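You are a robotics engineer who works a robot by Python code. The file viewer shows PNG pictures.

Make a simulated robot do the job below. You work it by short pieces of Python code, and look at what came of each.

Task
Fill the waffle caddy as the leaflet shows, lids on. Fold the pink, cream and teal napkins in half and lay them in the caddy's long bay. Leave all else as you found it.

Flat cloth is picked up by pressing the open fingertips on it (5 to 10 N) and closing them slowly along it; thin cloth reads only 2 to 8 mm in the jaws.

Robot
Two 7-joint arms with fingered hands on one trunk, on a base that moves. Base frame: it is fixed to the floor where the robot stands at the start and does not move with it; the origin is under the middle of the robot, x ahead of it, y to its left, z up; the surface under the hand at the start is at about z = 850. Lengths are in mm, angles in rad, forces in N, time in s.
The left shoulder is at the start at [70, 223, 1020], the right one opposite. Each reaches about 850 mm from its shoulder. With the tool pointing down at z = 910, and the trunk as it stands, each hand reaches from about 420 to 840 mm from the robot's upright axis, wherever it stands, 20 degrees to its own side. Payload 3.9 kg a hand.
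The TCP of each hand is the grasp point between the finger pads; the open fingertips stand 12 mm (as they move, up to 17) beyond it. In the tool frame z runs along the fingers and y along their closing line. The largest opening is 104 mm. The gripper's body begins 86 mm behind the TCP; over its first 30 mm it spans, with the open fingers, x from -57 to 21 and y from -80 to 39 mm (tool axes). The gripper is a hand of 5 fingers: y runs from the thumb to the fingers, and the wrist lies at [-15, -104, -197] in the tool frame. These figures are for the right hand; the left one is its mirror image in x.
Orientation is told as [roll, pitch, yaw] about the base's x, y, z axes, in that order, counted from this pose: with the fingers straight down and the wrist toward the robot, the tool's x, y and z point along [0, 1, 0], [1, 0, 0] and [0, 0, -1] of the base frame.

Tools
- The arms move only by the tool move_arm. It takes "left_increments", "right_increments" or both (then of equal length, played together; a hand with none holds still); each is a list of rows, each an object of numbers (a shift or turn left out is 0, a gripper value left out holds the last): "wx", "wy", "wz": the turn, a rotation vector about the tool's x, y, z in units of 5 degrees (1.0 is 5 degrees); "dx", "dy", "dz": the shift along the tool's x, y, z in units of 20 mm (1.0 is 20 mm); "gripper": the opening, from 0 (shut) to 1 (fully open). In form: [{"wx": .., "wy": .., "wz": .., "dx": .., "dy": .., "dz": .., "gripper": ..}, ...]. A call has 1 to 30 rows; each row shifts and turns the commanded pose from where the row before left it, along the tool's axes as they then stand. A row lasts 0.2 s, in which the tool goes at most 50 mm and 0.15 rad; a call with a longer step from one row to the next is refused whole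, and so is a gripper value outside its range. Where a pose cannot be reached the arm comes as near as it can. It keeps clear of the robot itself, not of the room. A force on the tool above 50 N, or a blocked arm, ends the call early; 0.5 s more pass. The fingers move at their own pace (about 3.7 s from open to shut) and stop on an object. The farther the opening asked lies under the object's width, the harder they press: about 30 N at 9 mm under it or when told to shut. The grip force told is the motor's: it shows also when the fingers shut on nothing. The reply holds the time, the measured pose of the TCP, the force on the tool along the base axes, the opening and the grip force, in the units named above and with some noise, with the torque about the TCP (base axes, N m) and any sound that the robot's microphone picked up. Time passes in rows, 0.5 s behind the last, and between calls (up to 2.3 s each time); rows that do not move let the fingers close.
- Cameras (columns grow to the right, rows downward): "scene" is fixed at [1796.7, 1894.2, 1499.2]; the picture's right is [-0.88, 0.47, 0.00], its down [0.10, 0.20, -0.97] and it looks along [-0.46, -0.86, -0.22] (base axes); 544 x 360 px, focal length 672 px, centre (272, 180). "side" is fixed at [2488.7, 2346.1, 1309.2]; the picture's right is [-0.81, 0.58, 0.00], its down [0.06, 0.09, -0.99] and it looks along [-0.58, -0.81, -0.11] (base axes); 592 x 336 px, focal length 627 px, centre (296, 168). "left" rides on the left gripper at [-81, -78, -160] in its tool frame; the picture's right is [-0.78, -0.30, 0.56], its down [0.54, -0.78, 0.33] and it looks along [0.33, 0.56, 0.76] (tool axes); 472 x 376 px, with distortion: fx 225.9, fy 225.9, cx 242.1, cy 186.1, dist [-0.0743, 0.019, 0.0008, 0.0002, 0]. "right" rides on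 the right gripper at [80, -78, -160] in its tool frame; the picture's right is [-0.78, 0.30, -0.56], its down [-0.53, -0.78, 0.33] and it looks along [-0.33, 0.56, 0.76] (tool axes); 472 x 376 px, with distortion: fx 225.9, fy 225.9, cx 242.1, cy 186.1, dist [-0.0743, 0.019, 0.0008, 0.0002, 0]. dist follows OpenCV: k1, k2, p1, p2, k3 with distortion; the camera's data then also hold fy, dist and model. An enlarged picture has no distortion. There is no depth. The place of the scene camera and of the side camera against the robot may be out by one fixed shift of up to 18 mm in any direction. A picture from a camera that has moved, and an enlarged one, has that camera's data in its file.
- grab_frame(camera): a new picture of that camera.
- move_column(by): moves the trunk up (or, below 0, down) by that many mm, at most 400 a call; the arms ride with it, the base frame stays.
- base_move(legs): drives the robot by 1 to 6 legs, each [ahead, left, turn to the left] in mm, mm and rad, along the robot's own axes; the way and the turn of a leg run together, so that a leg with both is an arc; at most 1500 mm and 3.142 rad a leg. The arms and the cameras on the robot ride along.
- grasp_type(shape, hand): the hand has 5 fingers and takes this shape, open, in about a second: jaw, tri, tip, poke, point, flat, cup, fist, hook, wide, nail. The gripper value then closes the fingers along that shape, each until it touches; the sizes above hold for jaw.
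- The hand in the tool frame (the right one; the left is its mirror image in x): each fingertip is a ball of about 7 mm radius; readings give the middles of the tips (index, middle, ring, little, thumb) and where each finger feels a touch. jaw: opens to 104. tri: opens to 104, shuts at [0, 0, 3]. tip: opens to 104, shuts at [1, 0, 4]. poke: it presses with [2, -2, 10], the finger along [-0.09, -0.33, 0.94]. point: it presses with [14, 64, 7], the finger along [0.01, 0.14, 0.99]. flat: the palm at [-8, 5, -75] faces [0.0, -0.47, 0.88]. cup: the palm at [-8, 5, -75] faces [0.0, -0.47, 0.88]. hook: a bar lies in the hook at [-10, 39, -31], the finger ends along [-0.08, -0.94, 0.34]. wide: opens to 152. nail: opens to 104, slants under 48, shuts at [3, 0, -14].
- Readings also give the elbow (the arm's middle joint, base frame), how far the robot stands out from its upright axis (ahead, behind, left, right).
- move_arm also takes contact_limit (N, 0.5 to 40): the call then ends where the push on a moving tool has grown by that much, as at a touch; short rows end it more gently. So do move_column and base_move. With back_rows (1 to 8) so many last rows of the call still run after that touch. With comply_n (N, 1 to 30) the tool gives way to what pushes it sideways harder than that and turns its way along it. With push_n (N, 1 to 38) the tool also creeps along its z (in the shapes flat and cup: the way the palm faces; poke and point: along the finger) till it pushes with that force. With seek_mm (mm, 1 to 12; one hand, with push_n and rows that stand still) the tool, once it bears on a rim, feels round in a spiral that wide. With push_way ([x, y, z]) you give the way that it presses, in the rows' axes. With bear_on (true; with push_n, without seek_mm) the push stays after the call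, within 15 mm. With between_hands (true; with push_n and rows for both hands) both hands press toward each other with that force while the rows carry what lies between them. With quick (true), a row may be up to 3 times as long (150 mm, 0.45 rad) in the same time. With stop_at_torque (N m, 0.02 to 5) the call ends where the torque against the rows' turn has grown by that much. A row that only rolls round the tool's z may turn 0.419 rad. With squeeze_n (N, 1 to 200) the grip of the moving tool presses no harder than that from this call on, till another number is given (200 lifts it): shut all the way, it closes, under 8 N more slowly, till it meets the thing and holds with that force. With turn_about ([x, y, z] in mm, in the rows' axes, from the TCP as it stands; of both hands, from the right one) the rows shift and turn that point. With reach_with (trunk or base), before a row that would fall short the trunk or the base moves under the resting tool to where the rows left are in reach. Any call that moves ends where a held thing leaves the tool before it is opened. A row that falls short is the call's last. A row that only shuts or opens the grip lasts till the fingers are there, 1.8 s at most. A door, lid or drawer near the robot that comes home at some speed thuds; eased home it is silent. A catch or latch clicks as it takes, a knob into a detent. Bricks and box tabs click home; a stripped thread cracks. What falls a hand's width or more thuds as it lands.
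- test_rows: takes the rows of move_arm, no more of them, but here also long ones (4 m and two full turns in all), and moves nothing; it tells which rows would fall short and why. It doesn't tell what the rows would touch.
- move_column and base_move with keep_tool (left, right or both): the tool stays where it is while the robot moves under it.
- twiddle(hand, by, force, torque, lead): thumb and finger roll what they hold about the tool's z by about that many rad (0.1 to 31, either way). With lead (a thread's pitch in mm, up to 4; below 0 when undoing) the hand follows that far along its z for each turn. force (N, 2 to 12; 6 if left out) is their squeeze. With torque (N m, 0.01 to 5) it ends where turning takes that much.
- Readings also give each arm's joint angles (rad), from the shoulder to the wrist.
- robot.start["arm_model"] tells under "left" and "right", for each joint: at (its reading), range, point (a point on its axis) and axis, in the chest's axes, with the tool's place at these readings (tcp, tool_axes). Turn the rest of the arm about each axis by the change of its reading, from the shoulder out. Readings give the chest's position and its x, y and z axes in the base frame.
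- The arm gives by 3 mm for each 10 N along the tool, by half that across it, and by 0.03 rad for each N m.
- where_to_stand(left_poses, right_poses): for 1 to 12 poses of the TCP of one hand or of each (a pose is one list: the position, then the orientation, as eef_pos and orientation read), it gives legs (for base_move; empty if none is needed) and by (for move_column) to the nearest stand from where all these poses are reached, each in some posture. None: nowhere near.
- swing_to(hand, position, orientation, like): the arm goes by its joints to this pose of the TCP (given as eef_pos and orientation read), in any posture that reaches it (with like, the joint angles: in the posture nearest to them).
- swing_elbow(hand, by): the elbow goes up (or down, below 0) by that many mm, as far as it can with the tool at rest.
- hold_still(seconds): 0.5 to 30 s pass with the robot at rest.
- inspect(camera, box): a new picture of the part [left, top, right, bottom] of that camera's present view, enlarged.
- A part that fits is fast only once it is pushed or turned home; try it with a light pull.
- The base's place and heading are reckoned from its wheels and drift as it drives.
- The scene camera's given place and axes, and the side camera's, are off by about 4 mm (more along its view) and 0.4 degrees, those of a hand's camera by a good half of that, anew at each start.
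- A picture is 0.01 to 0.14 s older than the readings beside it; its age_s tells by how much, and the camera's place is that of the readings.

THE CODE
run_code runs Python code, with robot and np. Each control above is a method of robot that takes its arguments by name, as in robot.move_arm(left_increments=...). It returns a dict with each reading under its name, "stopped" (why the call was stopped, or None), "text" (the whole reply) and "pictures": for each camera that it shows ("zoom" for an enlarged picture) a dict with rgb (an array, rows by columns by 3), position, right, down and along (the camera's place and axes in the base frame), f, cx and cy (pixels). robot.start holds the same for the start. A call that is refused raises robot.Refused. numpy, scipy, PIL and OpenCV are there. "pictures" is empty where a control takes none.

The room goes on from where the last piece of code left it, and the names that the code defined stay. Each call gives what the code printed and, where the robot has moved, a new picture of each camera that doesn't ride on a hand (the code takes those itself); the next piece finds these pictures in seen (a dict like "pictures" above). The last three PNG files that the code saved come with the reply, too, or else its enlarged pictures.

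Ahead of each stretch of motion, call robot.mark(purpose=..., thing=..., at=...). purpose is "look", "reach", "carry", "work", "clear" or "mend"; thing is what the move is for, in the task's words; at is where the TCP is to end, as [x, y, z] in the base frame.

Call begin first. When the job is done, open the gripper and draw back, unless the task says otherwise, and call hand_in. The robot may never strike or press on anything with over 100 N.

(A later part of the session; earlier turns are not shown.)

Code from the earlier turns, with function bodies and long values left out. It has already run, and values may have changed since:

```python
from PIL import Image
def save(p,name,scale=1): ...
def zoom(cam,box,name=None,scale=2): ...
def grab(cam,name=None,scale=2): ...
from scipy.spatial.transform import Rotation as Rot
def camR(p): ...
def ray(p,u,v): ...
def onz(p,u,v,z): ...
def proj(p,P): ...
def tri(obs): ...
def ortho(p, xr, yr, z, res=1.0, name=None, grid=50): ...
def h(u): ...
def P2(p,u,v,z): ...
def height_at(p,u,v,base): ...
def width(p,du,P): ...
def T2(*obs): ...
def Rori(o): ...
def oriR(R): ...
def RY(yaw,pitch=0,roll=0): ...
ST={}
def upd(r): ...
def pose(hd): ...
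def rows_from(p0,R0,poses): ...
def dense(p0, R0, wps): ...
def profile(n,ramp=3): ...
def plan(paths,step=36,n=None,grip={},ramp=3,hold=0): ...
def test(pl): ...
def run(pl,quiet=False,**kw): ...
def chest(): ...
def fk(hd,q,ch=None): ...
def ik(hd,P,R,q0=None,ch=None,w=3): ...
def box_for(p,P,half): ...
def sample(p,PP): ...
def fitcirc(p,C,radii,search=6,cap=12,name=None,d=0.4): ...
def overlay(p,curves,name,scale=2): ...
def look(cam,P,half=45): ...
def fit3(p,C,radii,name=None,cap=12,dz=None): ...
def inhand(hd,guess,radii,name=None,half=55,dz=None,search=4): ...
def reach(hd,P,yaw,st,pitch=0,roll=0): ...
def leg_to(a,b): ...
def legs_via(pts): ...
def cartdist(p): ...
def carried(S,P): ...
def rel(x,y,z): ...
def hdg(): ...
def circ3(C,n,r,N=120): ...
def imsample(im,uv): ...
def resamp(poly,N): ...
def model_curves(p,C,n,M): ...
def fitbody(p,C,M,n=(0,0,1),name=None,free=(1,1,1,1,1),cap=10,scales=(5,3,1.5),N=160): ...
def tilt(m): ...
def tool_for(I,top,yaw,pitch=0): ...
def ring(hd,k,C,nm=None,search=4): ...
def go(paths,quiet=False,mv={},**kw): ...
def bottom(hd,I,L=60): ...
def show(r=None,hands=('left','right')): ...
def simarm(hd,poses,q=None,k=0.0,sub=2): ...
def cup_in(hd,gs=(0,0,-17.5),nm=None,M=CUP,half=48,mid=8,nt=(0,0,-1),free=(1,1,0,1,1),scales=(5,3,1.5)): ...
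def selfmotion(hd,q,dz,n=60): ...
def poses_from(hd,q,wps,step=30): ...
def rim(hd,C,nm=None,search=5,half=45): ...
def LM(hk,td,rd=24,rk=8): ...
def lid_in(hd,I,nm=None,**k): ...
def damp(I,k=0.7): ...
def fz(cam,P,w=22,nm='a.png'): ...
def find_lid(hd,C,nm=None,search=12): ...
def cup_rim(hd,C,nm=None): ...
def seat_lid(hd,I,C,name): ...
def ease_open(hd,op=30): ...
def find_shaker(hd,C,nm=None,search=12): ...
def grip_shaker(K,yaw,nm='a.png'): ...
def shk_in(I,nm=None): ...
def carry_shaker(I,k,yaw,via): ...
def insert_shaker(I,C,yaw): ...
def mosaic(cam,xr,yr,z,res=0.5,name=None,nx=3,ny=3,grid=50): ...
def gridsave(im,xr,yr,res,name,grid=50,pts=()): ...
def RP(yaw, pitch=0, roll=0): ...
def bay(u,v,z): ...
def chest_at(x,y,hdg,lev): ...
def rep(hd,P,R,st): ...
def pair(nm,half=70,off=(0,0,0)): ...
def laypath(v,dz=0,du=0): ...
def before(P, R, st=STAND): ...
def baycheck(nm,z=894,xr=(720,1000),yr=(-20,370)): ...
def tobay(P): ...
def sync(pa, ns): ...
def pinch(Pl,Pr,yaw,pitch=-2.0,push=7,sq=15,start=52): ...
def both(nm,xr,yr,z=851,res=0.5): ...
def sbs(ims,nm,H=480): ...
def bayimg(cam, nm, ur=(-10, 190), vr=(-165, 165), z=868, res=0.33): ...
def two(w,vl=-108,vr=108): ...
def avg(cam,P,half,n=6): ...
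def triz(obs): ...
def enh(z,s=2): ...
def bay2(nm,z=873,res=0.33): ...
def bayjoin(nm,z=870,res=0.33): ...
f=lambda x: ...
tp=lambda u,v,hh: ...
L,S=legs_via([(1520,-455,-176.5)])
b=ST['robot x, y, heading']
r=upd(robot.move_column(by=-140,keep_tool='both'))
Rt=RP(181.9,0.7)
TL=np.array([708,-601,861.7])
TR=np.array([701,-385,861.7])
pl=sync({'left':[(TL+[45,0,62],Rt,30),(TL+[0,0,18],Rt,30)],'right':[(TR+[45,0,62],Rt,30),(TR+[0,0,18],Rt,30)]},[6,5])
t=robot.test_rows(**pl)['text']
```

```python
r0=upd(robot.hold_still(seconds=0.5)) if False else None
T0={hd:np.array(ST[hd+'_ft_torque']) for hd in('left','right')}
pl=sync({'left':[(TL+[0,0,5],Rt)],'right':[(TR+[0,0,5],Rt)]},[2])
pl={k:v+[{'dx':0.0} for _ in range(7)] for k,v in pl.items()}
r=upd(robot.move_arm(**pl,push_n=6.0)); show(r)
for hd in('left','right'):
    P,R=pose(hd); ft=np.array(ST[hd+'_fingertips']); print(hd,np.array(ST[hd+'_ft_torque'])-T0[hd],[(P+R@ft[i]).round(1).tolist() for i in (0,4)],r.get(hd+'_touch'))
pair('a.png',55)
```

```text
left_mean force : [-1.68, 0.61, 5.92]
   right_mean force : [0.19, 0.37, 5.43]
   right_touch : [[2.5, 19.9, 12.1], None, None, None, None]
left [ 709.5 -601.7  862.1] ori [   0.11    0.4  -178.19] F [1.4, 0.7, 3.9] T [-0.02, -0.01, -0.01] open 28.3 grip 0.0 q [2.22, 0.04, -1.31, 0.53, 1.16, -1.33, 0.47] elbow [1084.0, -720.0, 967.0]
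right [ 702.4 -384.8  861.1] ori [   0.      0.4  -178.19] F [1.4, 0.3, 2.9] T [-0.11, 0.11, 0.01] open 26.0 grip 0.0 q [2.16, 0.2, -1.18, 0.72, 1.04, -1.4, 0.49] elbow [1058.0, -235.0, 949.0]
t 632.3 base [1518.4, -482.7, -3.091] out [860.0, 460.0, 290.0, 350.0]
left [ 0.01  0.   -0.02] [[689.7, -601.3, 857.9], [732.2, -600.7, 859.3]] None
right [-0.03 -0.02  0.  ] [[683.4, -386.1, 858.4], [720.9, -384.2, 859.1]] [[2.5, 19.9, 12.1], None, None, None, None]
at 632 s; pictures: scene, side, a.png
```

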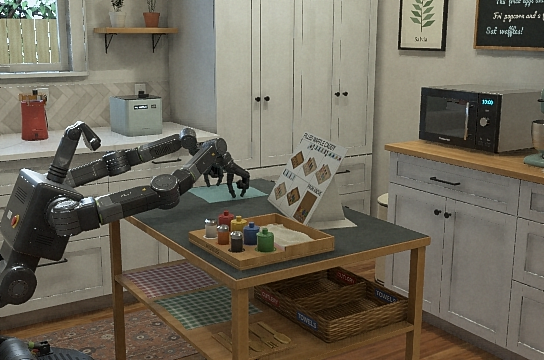

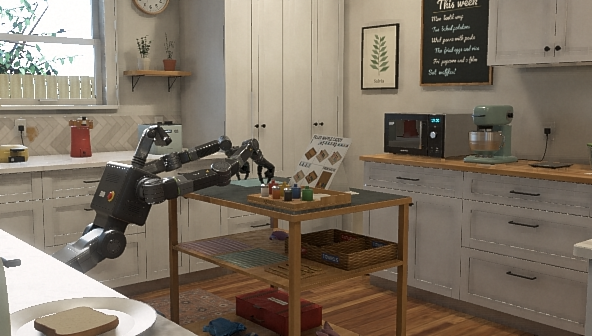

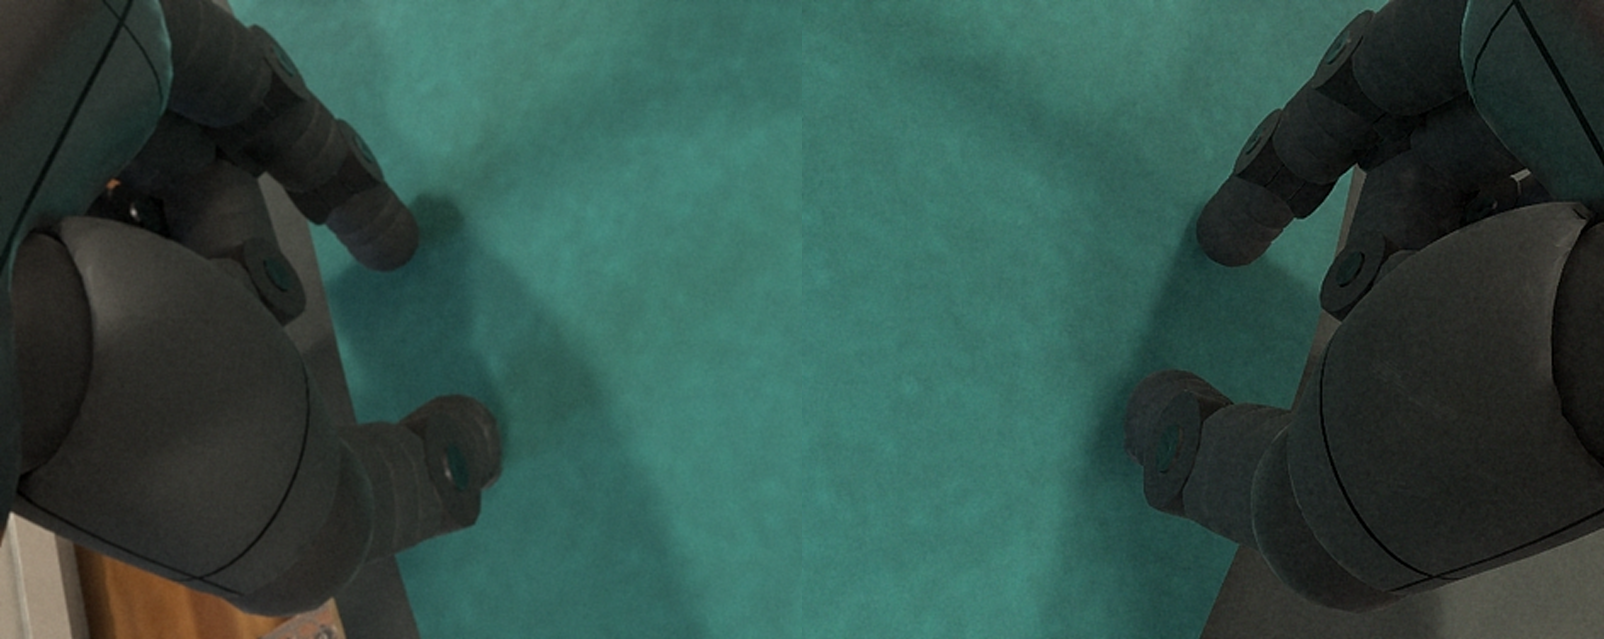

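```python
robot.mark(purpose='work',thing='teal napkin',at=[708.,-601.,861.])
rows=[{'dx':0.0}]*2+[{'gripper':g/104.} for g in (25,21,17,13,9,5,1,0,0,0)]
r=upd(robot.move_arm(left_increments=rows,right_increments=rows,push_n=6.5,squeeze_n=10)); show(r)
for hd in('left','right'):
    ft=np.array(ST[hd+'_fingertips']); print(hd,ft[0],ft[4],np.linalg.norm(ft[0]-ft[4]).round(1))
pair('a.png',55); both('b.png',(540,860),(-660,-340),z=851,res=0.4)
```

```text
STOPPED: stopped in row 4 (left hand): the held thing left the tool; the commanded pose is now the measured one
   left_mean force : [-0.38, 0.25, 5.91]
   right_mean force : [-0.01, 0.86, 5.69]
   stopped in row 4 (left hand) : the held thing left the tool; the commanded pose is now the measured one
left [ 707.2 -602.9  861.4] ori [   0.17    0.29 -178.08] F [-0.3, 0.0, 0.1] T [0.01, -0.04, 0.0] open 14.0 grip 9.1 q [2.22, 0.04, -1.31, 0.53, 1.16, -1.33, 0.47] elbow [1084.0, -721.0, 967.0]
right [ 700.4 -385.   860.4] ori [   0.      0.17 -178.3 ] F [0.8, 0.5, -0.5] T [-0.06, 0.14, 0.0] open 17.7 grip 10.1 q [2.16, 0.2, -1.18, 0.72, 1.03, -1.4, 0.49] elbow [1058.0, -235.0, 948.0]
t 633.9 base [1518.3, -482.7, -3.091] out [860.0, 460.0, 290.0, 350.0]
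left [-2.3  5.6  1.2] [-0.8 -6.  -0.7] 11.8
right [1.8 6.2 0.4] [ 1.3 -6.8  0.1] 13.0
at 634 s; pictures: scene, side, a.png, b.png
```

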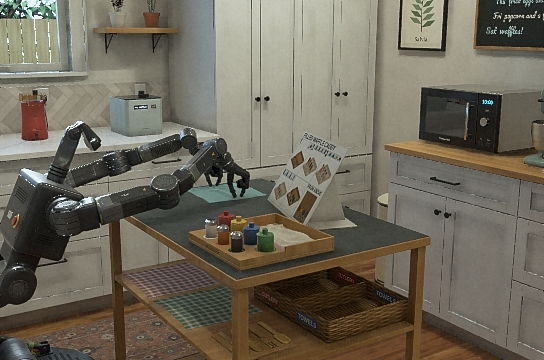

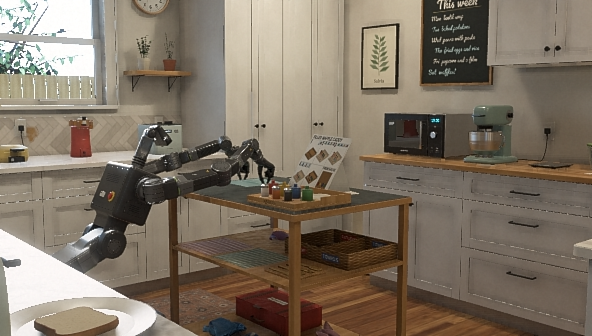

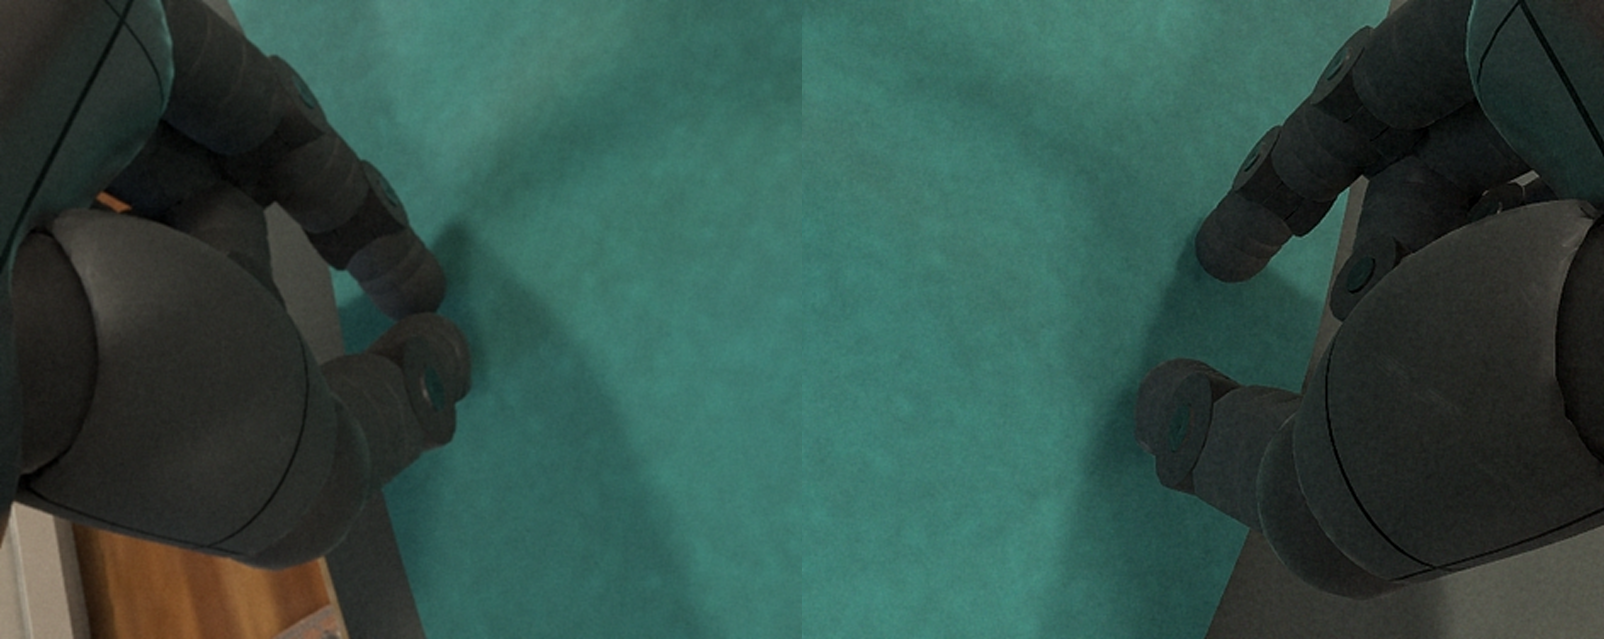

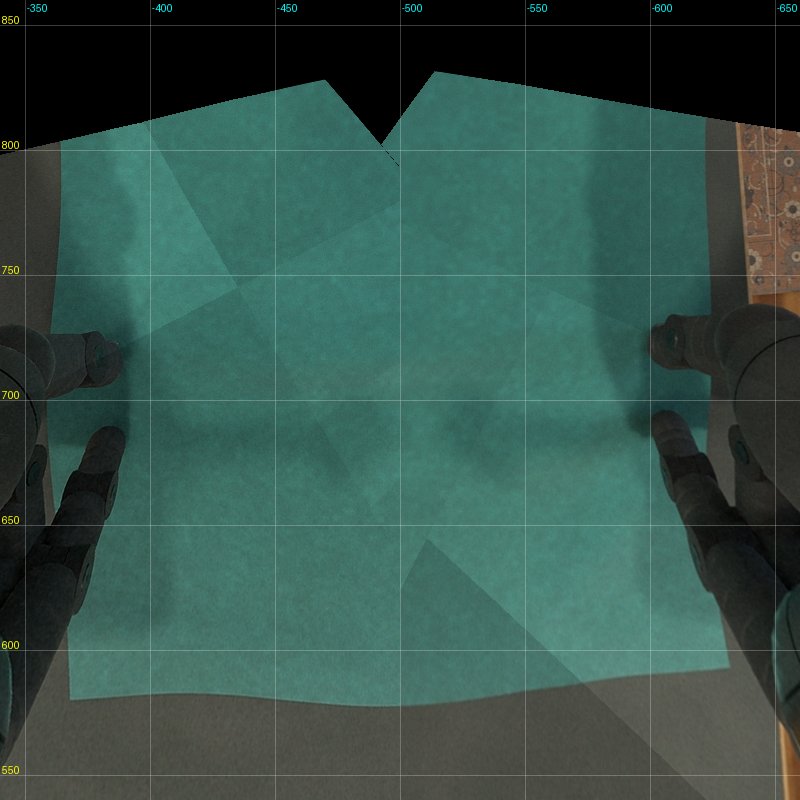

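```python
print(r['text'])
pair('a.png',55)
for hd in ('left','right'):
    p=grab(hd); print({k:v for k,v in p.items() if k!='rgb'})
```

```text
time: 633.9
left_eef_pos: [707.2, -602.9, 861.4]
left_orientation: [0.003, 0.005, -3.108]
left_force: [-0.3, 0.0, 0.1]
left_mean force: [-0.38, 0.25, 5.91]
left_ft_torque: [0.01, -0.04, 0.0]
left_opening: 14.0
left_finger_force: 9.1
left_shape: tip
left_fingertips: [[-2.3, 5.6, 1.2], [8.8, -4.3, -55.6], [24.9, -6.9, -63.1], [36.7, -7.7, -68.0], [-0.8, -6.0, -0.7]]
left_joint angles: [2.225, 0.037, -1.309, 0.529, 1.161, -1.326, 0.469]
left_elbow: [1084.0, -721.0, 967.0]
right_eef_pos: [700.4, -385.0, 860.4]
right_orientation: [0.0, 0.003, -3.112]
right_force: [0.8, 0.5, -0.5]
right_mean force: [-0.01, 0.86, 5.69]
right_ft_torque: [-0.06, 0.14, 0.0]
right_opening: 17.7
right_finger_force: 10.1
right_shape: tip
right_fingertips: [[1.8, 6.2, 0.4], [-8.4, -4.8, -55.7], [-25.2, -6.8, -62.7], [-36.0, -7.3, -68.0], [1.3, -6.8, 0.1]]
right_joint angles: [2.161, 0.201, -1.176, 0.721, 1.035, -1.401, 0.49]
right_elbow: [1058.0, -235.0, 948.0]
left joints allow a turn about the tool's z of: [0.349, -0.349]
right joints allow a turn about the tool's z of: [0.524, -0.524]
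trunk travel left (down, up): [-44.0, 348.0]
robot x, y, heading: [1518.3, -482.7, -3.091]
stands out: [860.0, 460.0, 290.0, 350.0]
chest position: [1421.6, -486.5, 902.8]
chest axes: [[-0.9075, -0.0478, -0.4174], [0.0525, -0.9986, 0.0003], [-0.4168, -0.0217, 0.9087]]
stopped in row 4 (left hand): the held thing left the tool; the commanded pose is now the measured one
{'position': array([ 782.5, -518.6, 1022. ]), 'right': array([ 0.27,  0.78, -0.56]), 'down': array([ 0.79, -0.51, -0.33]), 'along': array([-0.54, -0.35, -0.76]), 'f': 225.9, 'cx': 242.1, 'cy': 186.1, 'fy': 225.9, 'dist': array([-0.07,  0.02,  0.  ,  0.  ,  0.  ]), 'model': 'radial', 'age_s': 0.029}
{'position': array([ 780.2, -463.1, 1020.7]), 'right': array([-0.32,  0.77,  0.56]), 'down': array([ 0.76,  0.56, -0.33]), 'along': array([-0.56,  0.32, -0.76]), 'f': 225.9, 'cx': 242.1, 'cy': 186.1, 'fy': 225.9, 'dist': array([-0.07,  0.02,  0.  ,  0.  ,  0.  ]), 'model': 'radial', 'age_s': 0.037}
at 634 s; pictures: a.png
```

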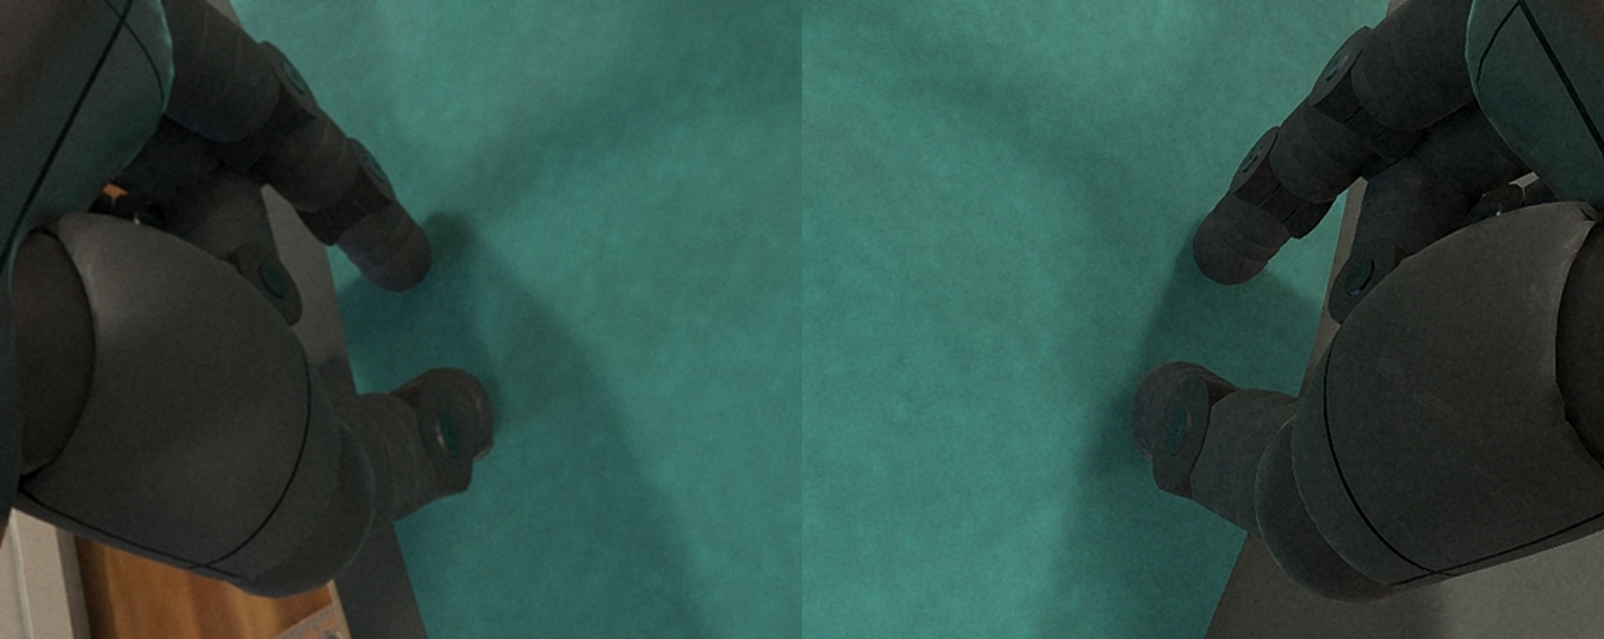

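```python
robot.mark(purpose='mend',thing='teal napkin',at=[721.,-601.,862.])
PL,RL=pose('left'); PR,RR=pose('right'); Rt=RP(182.4,0.6)
pl=sync({'left':[(PL+[0,0,9],RL,20),(np.array([721,-601,872.]),Rt,45),(np.array([721,-601,871.]),Rt,45)],'right':[(PR+[0,0,9],RR,20),(np.array([711,-385,872.]),Rt,45),(np.array([711,-385,871.]),Rt,45)]},[2,3,2])
t=robot.test_rows(**pl)['text']; print(t[:30]); r=run(pl)
for hd in('left','right'):
    P,R=pose(hd); ft=np.array(ST[hd+'_fingertips']); print(hd,ft[0],ft[4],[(P+R@ft[i]).round(1).tolist() for i in (0,4)])
both('b.png',(540,880),(-660,-340),z=851,res=0.36)
```

```text
every row is in reach
left fin
left [ 721.3 -600.5  871.4] ori [  -0.29    0.52 -177.67] F [-0.6, 0.2, 0.0] T [-0.03, -0.07, 0.01] open 44.5 grip 0.0 q [2.23, 0.09, -1.3, 0.66, 1.15, -1.38, 0.54] elbow [1085.0, -739.0, 969.0]
right [ 710.5 -385.2  870.4] ori [   0.11    0.29 -177.79] F [0.4, 0.5, -0.6] T [-0.08, 0.09, 0.01] open 43.4 grip 0.1 q [2.17, 0.23, -1.16, 0.78, 1.04, -1.44, 0.51] elbow [1059.0, -226.0, 950.0]
t 636.0 base [1518.3, -482.7, -3.091] out [850.0, 460.0, 310.0, 360.0]
left [ 0.5 28.9  3.5] [  0.  -30.3   2.5] [[692.5, -602.2, 867.6], [751.6, -599.3, 869.2]]
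right [ 0.3 29.3  4.3] [ -0.7 -29.4   3. ] [[681.3, -386.6, 866.0], [739.9, -383.4, 867.5]]
at 636 s; pictures: scene, side, b.png
```

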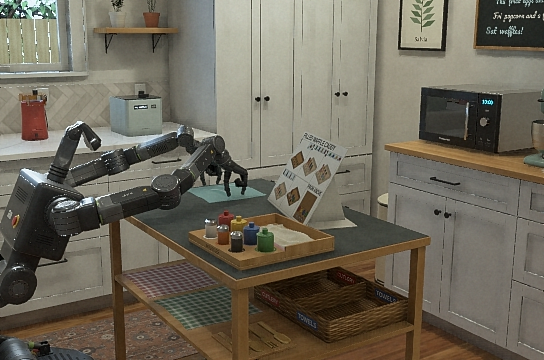

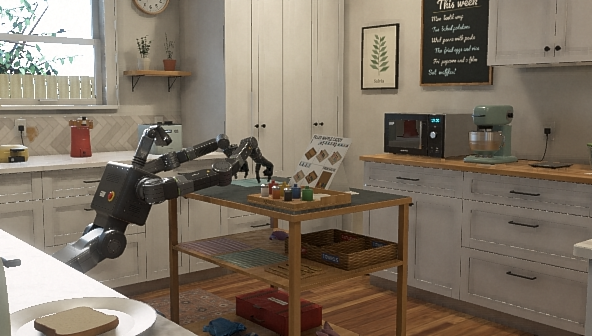

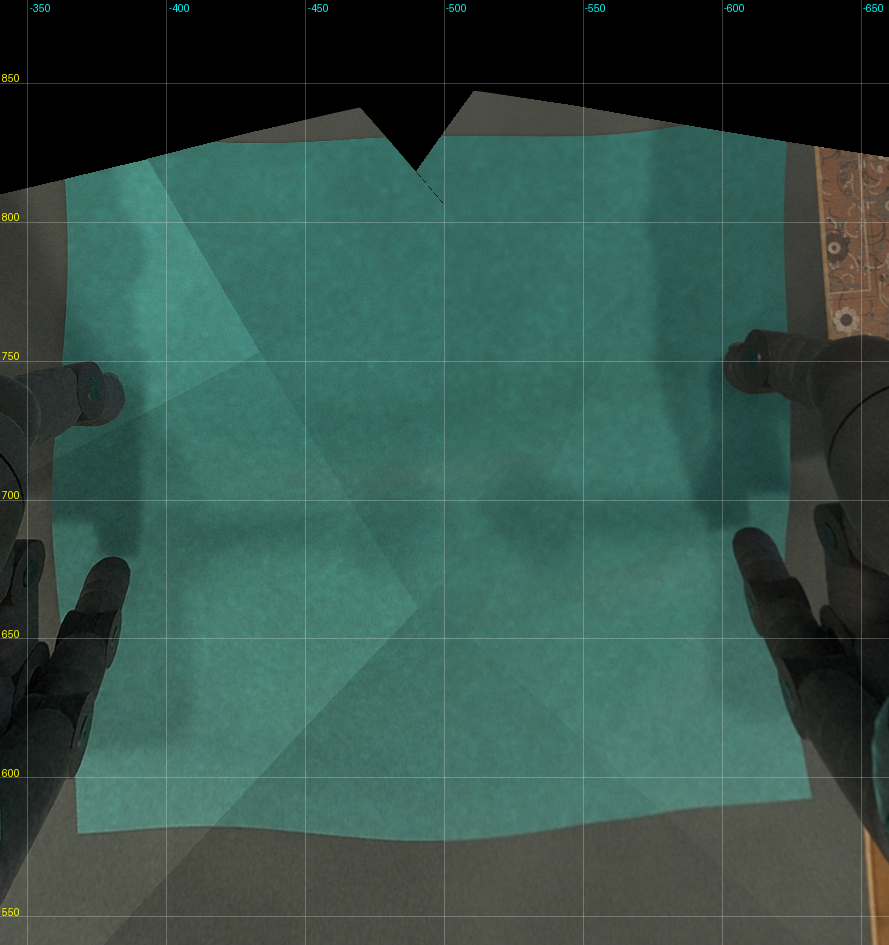

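```python
fz('scene',[710,-490,855],48,'a.png'); fz('side',[710,-490,855],30,'b.png')
a=look('left',[710,-400,852],130); b=look('right',[710,-590,852],130)
Image.fromarray(np.hstack([enh(a,1.6),enh(b,1.6)])).save('c.png')
```

```text
at 636 s; pictures: a.png, b.png, c.png
```

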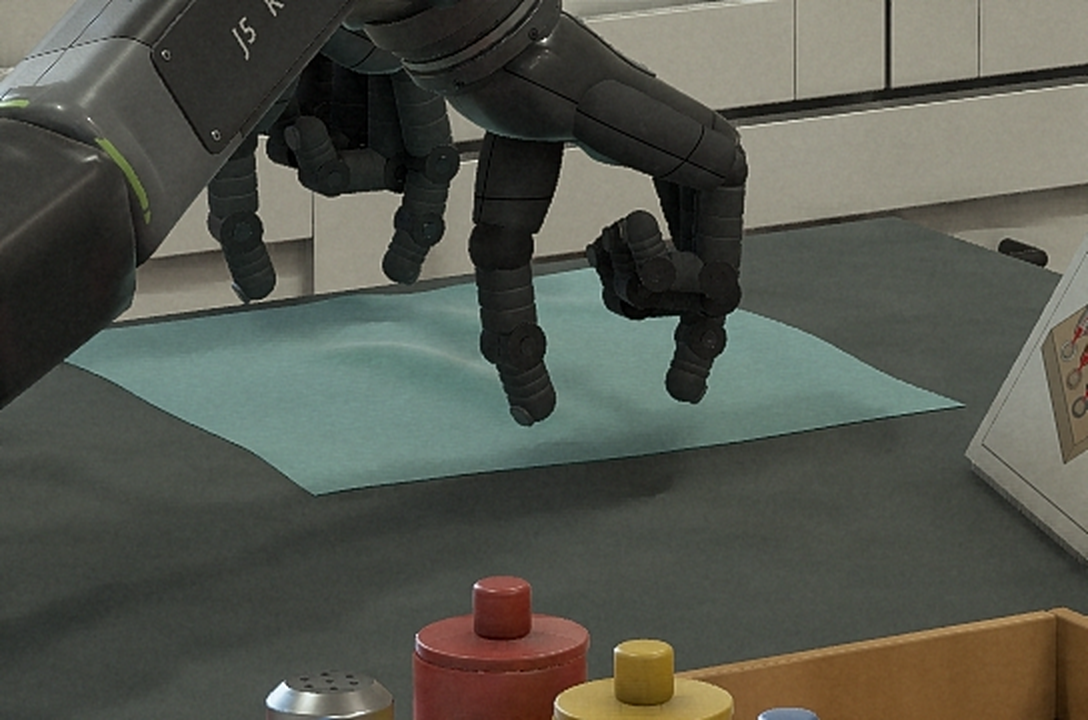

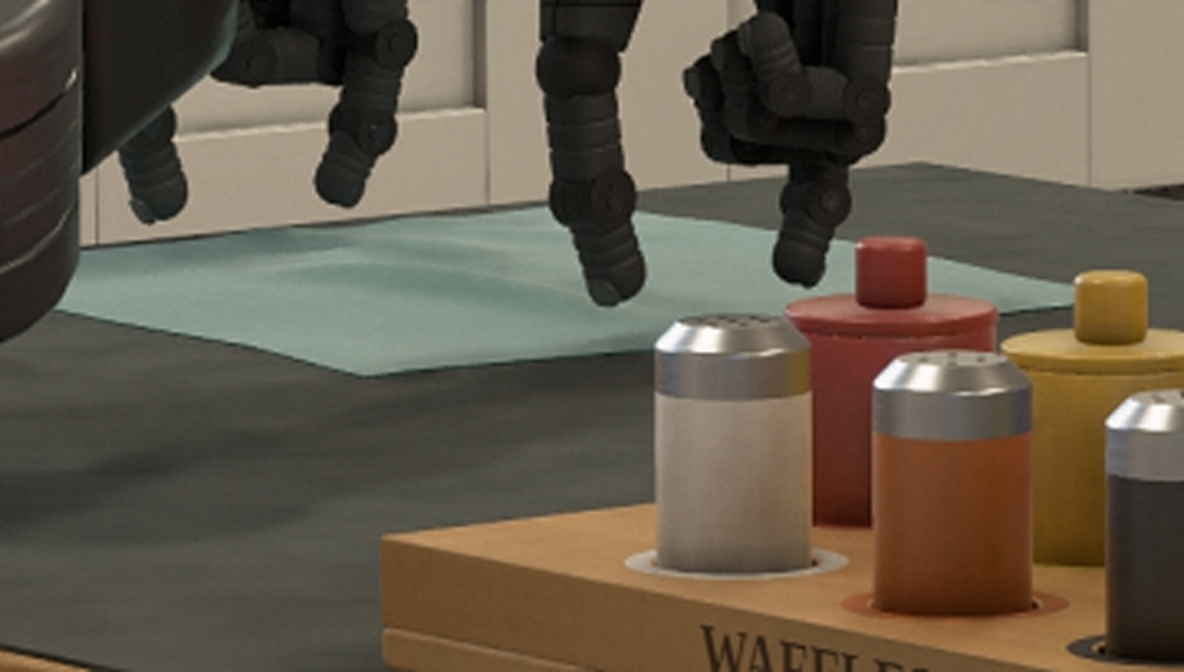

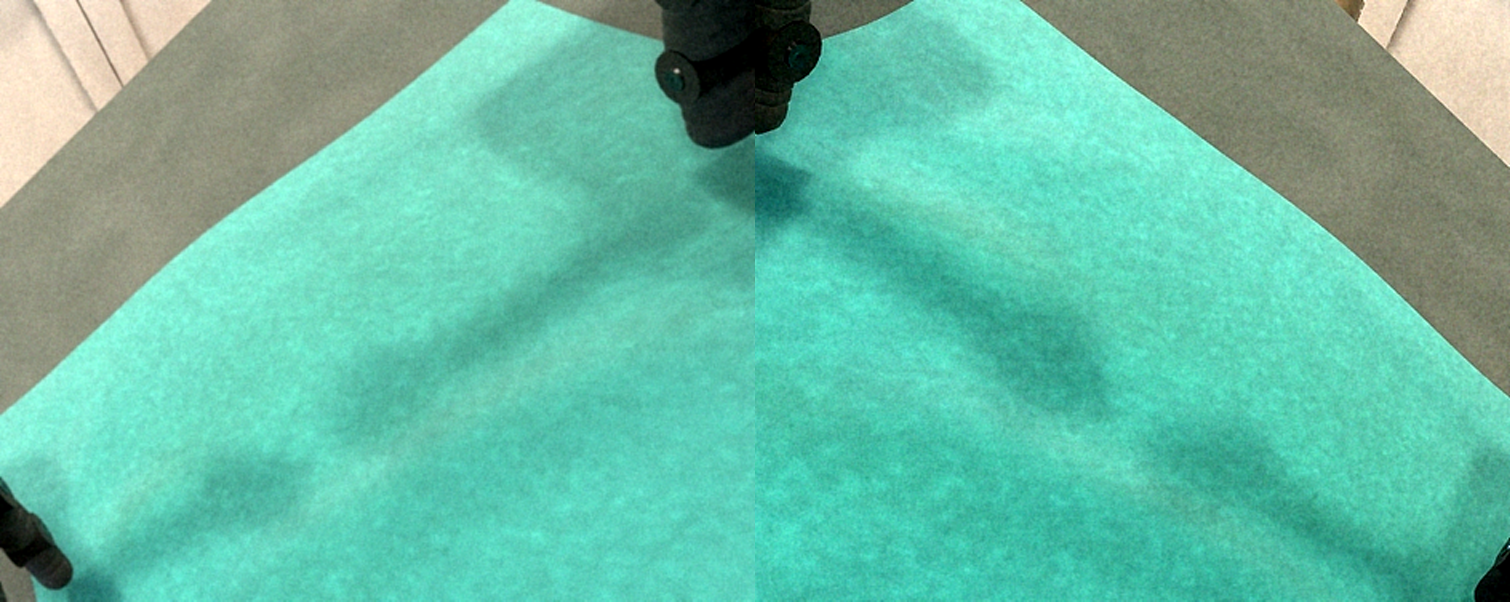

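```python
robot.mark(purpose='work',thing='teal napkin',at=[714.,-601.,861.])
T0={hd:np.array(ST[hd+'_ft_torque']) for hd in('left','right')}
Rt=RP(182.2,0.6)
pl=sync({'left':[(np.array([713.5,-601,867.]),Rt,43)],'right':[(np.array([705.5,-385,866.]),Rt,43)]},[2])
tail=[{'dx':0.0} for _ in range(7)]+[{'gripper':g/104.} for g in (40,37,34,31,28,25)]+[{'dx':0.0}]*2
pl={k:v+tail for k,v in pl.items()}
r=upd(robot.move_arm(**pl,push_n=8.0,squeeze_n=7)); show(r)
for hd in('left','right'):
    P,R=pose(hd); ft=np.array(ST[hd+'_fingertips']); print(hd,np.array(ST[hd+'_ft_torque'])-T0[hd],[(P+R@ft[i]).round(1).tolist() for i in (0,4)],r.get(hd+'_touch'))
pair('a.png',55); fz('scene',[710,-490,855],40,'c.png'); both('b.png',(540,880),(-660,-340),z=851,res=0.45)
```

```text
left_mean force : [-1.55, 0.1, 7.86]
   left_touch : [[-2.4, 20.7, 12.1], None, None, None, None]
   right_mean force : [-1.54, 1.16, 7.91]
   right_touch : [[3.2, 18.3, 11.8], None, None, None, None]
left [ 712.9 -600.4  862. ] ori [   0.     -0.23 -177.79] F [-2.7, 1.2, 7.6] T [-0.02, 0.15, 0.0] open 22.9 grip 1.0 q [2.21, 0.06, -1.3, 0.6, 1.14, -1.34, 0.52] elbow [1083.0, -730.0, 963.0]
right [ 705.2 -385.2  861.3] ori [   0.      0.23 -177.79] F [-2.1, 1.2, 9.5] T [-0.09, 0.33, -0.03] open 21.1 grip 2.0 q [2.15, 0.21, -1.16, 0.74, 1.03, -1.41, 0.49] elbow [1058.0, -232.0, 946.0]
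t 640.2 base [1518.4, -482.7, -3.091] out [850.0, 460.0, 300.0, 350.0]
left [ 0.01  0.22 -0.01] [[695.7, -601.1, 858.4], [729.1, -599.9, 859.3]] [[-2.4, 20.7, 12.1], None, None, None, None]
right [-0.01  0.24 -0.04] [[687.5, -385.9, 856.7], [719.6, -385.1, 859.4]] [[3.2, 18.3, 11.8], None, None, None, None]
at 640 s; pictures: scene, side, a.png, c.png, b.png
```

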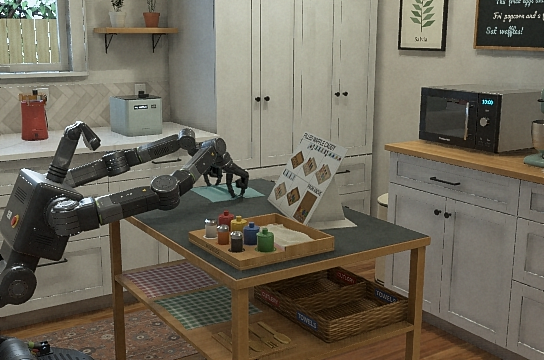

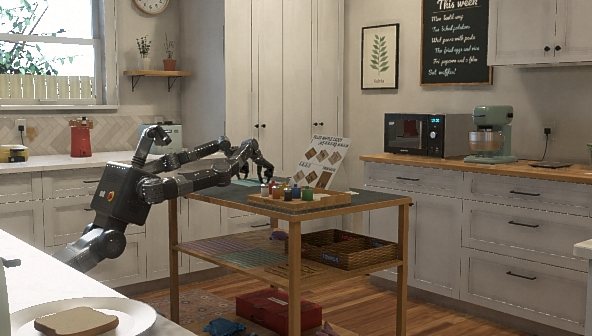

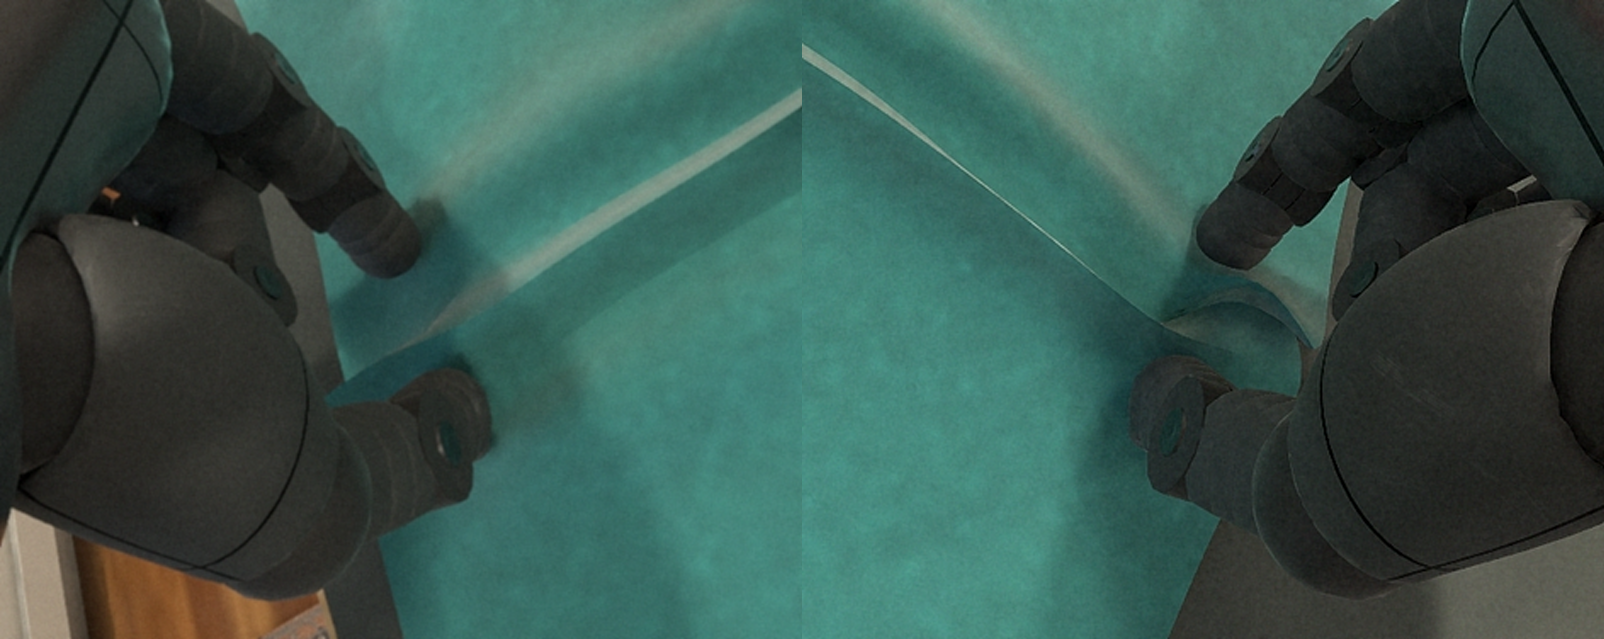

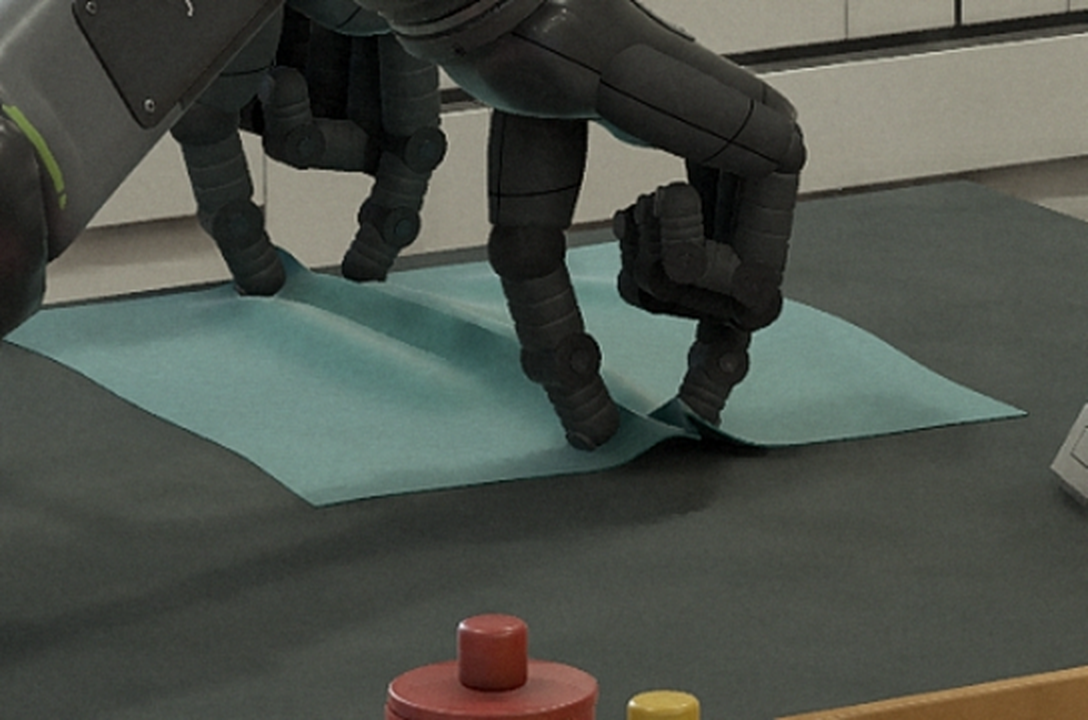

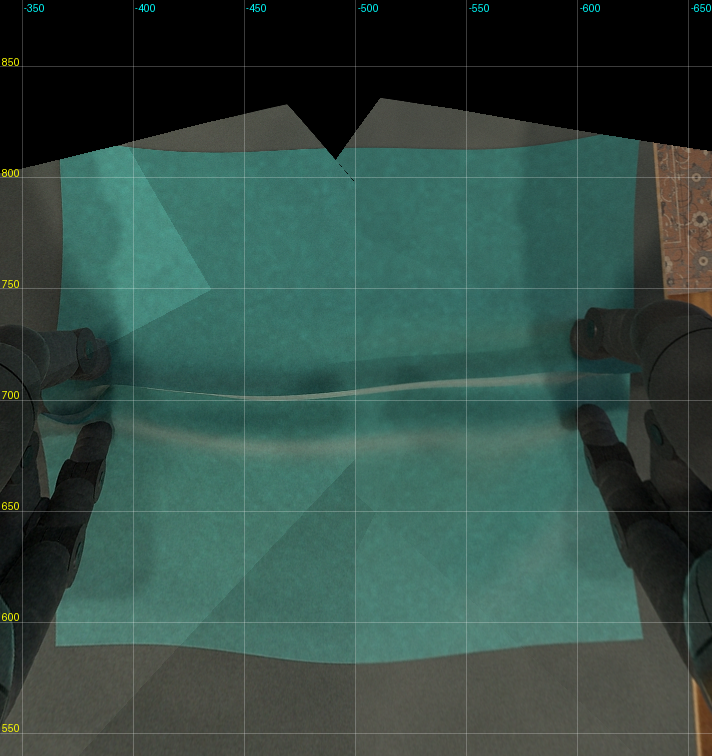

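```python
w=Rot.from_matrix(RP(182.2,0.6).T@RP(182.2,-0.7)).as_rotvec()/np.radians(5); print(w)
rows=[dict(wx=float(w[0])),{'dx':0.0},{'dx':0.0}]+[{'gripper':g/104.} for g in (19,16,13,10,6,0)]+[{'dx':0.0}]*3
r=upd(robot.move_arm(left_increments=rows,right_increments=rows,push_n=7.0,squeeze_n=10)); show(r)
for hd in('left','right'):
    ft=np.array(ST[hd+'_fingertips']); print(hd,ft[0],ft[4],np.linalg.norm(ft[0]-ft[4]).round(1))
pair('a.png',55); fz('scene',[710,-490,855],40,'c.png'); both('b.png',(540,880),(-660,-340),z=851,res=0.45)
```

```text
[-0.26  0.   -0.  ]
   left_mean force : [1.46, 0.49, 6.93]
   right_mean force : [1.46, 0.38, 6.8]
left [ 715.2 -600.6  861. ] ori [   0.     -0.92 -177.79] F [1.1, 0.2, 6.9] T [-0.01, -0.14, 0.02] open 11.2 grip 10.0 q [2.2, 0.09, -1.3, 0.66, 1.12, -1.34, 0.55] elbow [1083.0, -738.0, 960.0]
right [ 707.2 -386.   860.6] ori [   0.     -0.57 -177.62] F [2.1, 0.2, 7.2] T [-0.08, 0.07, 0.02] open 10.9 grip 10.3 q [2.14, 0.23, -1.16, 0.79, 1.02, -1.41, 0.51] elbow [1058.0, -226.0, 942.1]
t 643.1 base [1518.3, -482.7, -3.091] out [850.0, 460.0, 310.0, 360.0]
left [-0.6  5.   1.9] [-0.3 -9.1  0.5] 14.2
right [1.6 5.7 1.4] [ 0.  -8.4  2.6] 14.2
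at 643 s; pictures: scene, side, a.png, c.png, b.png
```

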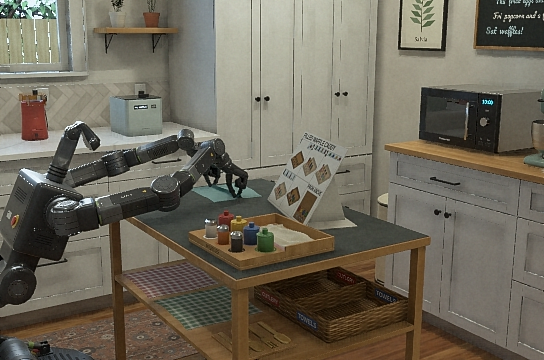

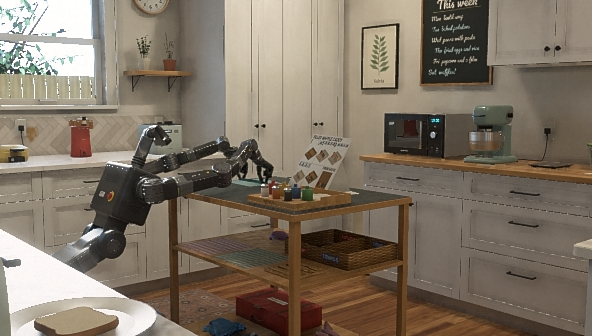

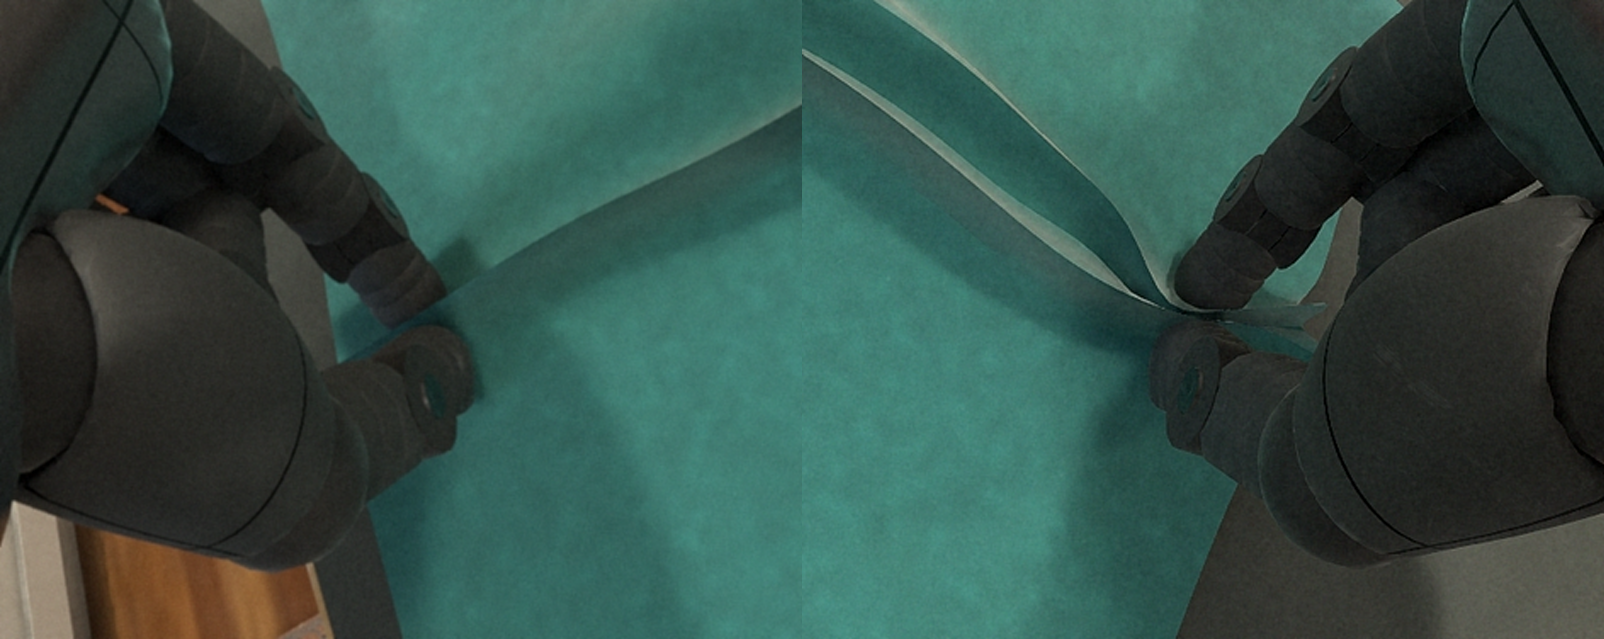

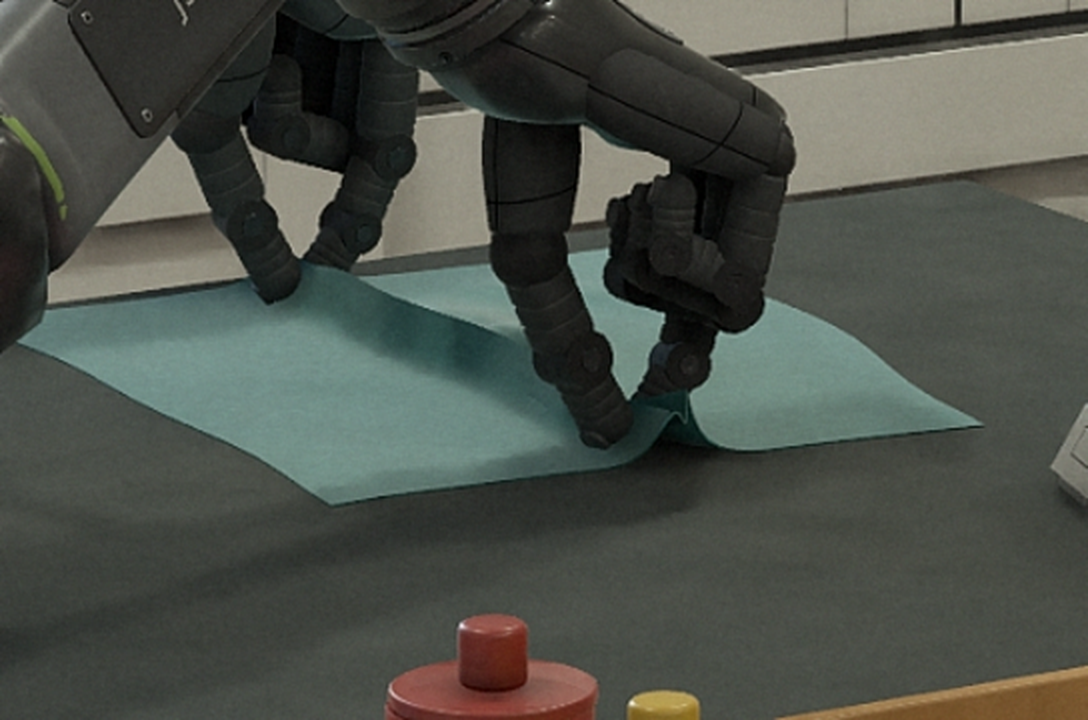

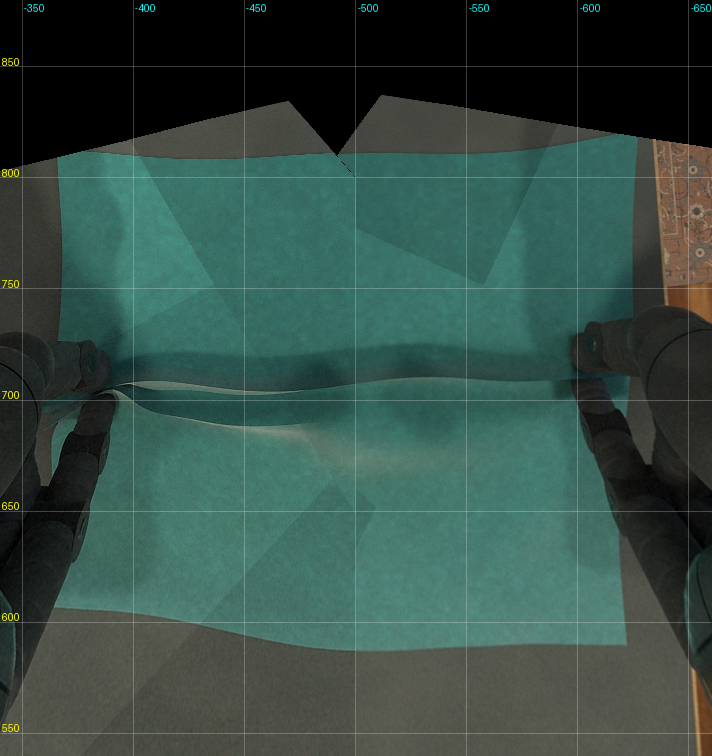

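```python
robot.mark(purpose='mend',thing='teal napkin',at=[708.,-601.,862.])
gl=[12,16,21,26,31,36,40,43,43,43]; gr=[12,19,26,33,40,47,54,60,60,60]
rl=[{'gripper':g/104.} for g in gl]; rr=[{'gripper':g/104.} for g in gr]
rl[0]['wx']=0.14; rr[0]['wx']=0.14
r=upd(robot.move_arm(left_increments=rl,right_increments=rr,push_n=6.0)); show(r)
for hd in('left','right'):
    P,R=pose(hd); ft=np.array(ST[hd+'_fingertips']); print(hd,np.array(ST[hd+'_ft_torque'])-T0[hd],[(P+R@ft[i]).round(1).tolist() for i in (0,4)],r.get(hd+'_touch'))
fz('scene',[710,-490,855],40,'c.png'); both('b.png',(540,880),(-660,-340),z=851,res=0.4)
```

```text
left_mean force : [-0.43, 0.24, 6.16]
   right_mean force : [-1.62, 0.07, 6.18]
   right_touch : [[2.8, 31.1, 11.5], None, None, None, None]
left [ 713.5 -600.8  862.1] ori [   0.     -0.29 -177.9 ] F [-1.8, -0.3, 4.7] T [-0.01, -0.03, 0.01] open 48.6 grip 4.3 q [2.21, 0.07, -1.29, 0.62, 1.13, -1.34, 0.52] elbow [1083.0, -733.0, 963.0]
right [ 707.5 -385.1  861.3] ori [  -0.11    0.11 -177.62] F [2.9, 0.7, 4.6] T [-0.08, -0.11, 0.0] open 53.8 grip 7.5 q [2.15, 0.22, -1.16, 0.77, 1.02, -1.42, 0.5] elbow [1058.0, -228.0, 944.0]
t 647.3 base [1518.4, -482.7, -3.091] out [860.0, 460.0, 300.0, 360.0]
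left [0.02 0.04 0.  ] [[682.4, -601.3, 859.2], [745.6, -600.2, 859.1]] None
right [ 0.   -0.2  -0.01] [[678.7, -386.3, 857.2], [744.9, -383.4, 858.7]] [[2.8, 31.1, 11.5], None, None, None, None]
at 649 s; pictures: scene, side, c.png, b.png
```

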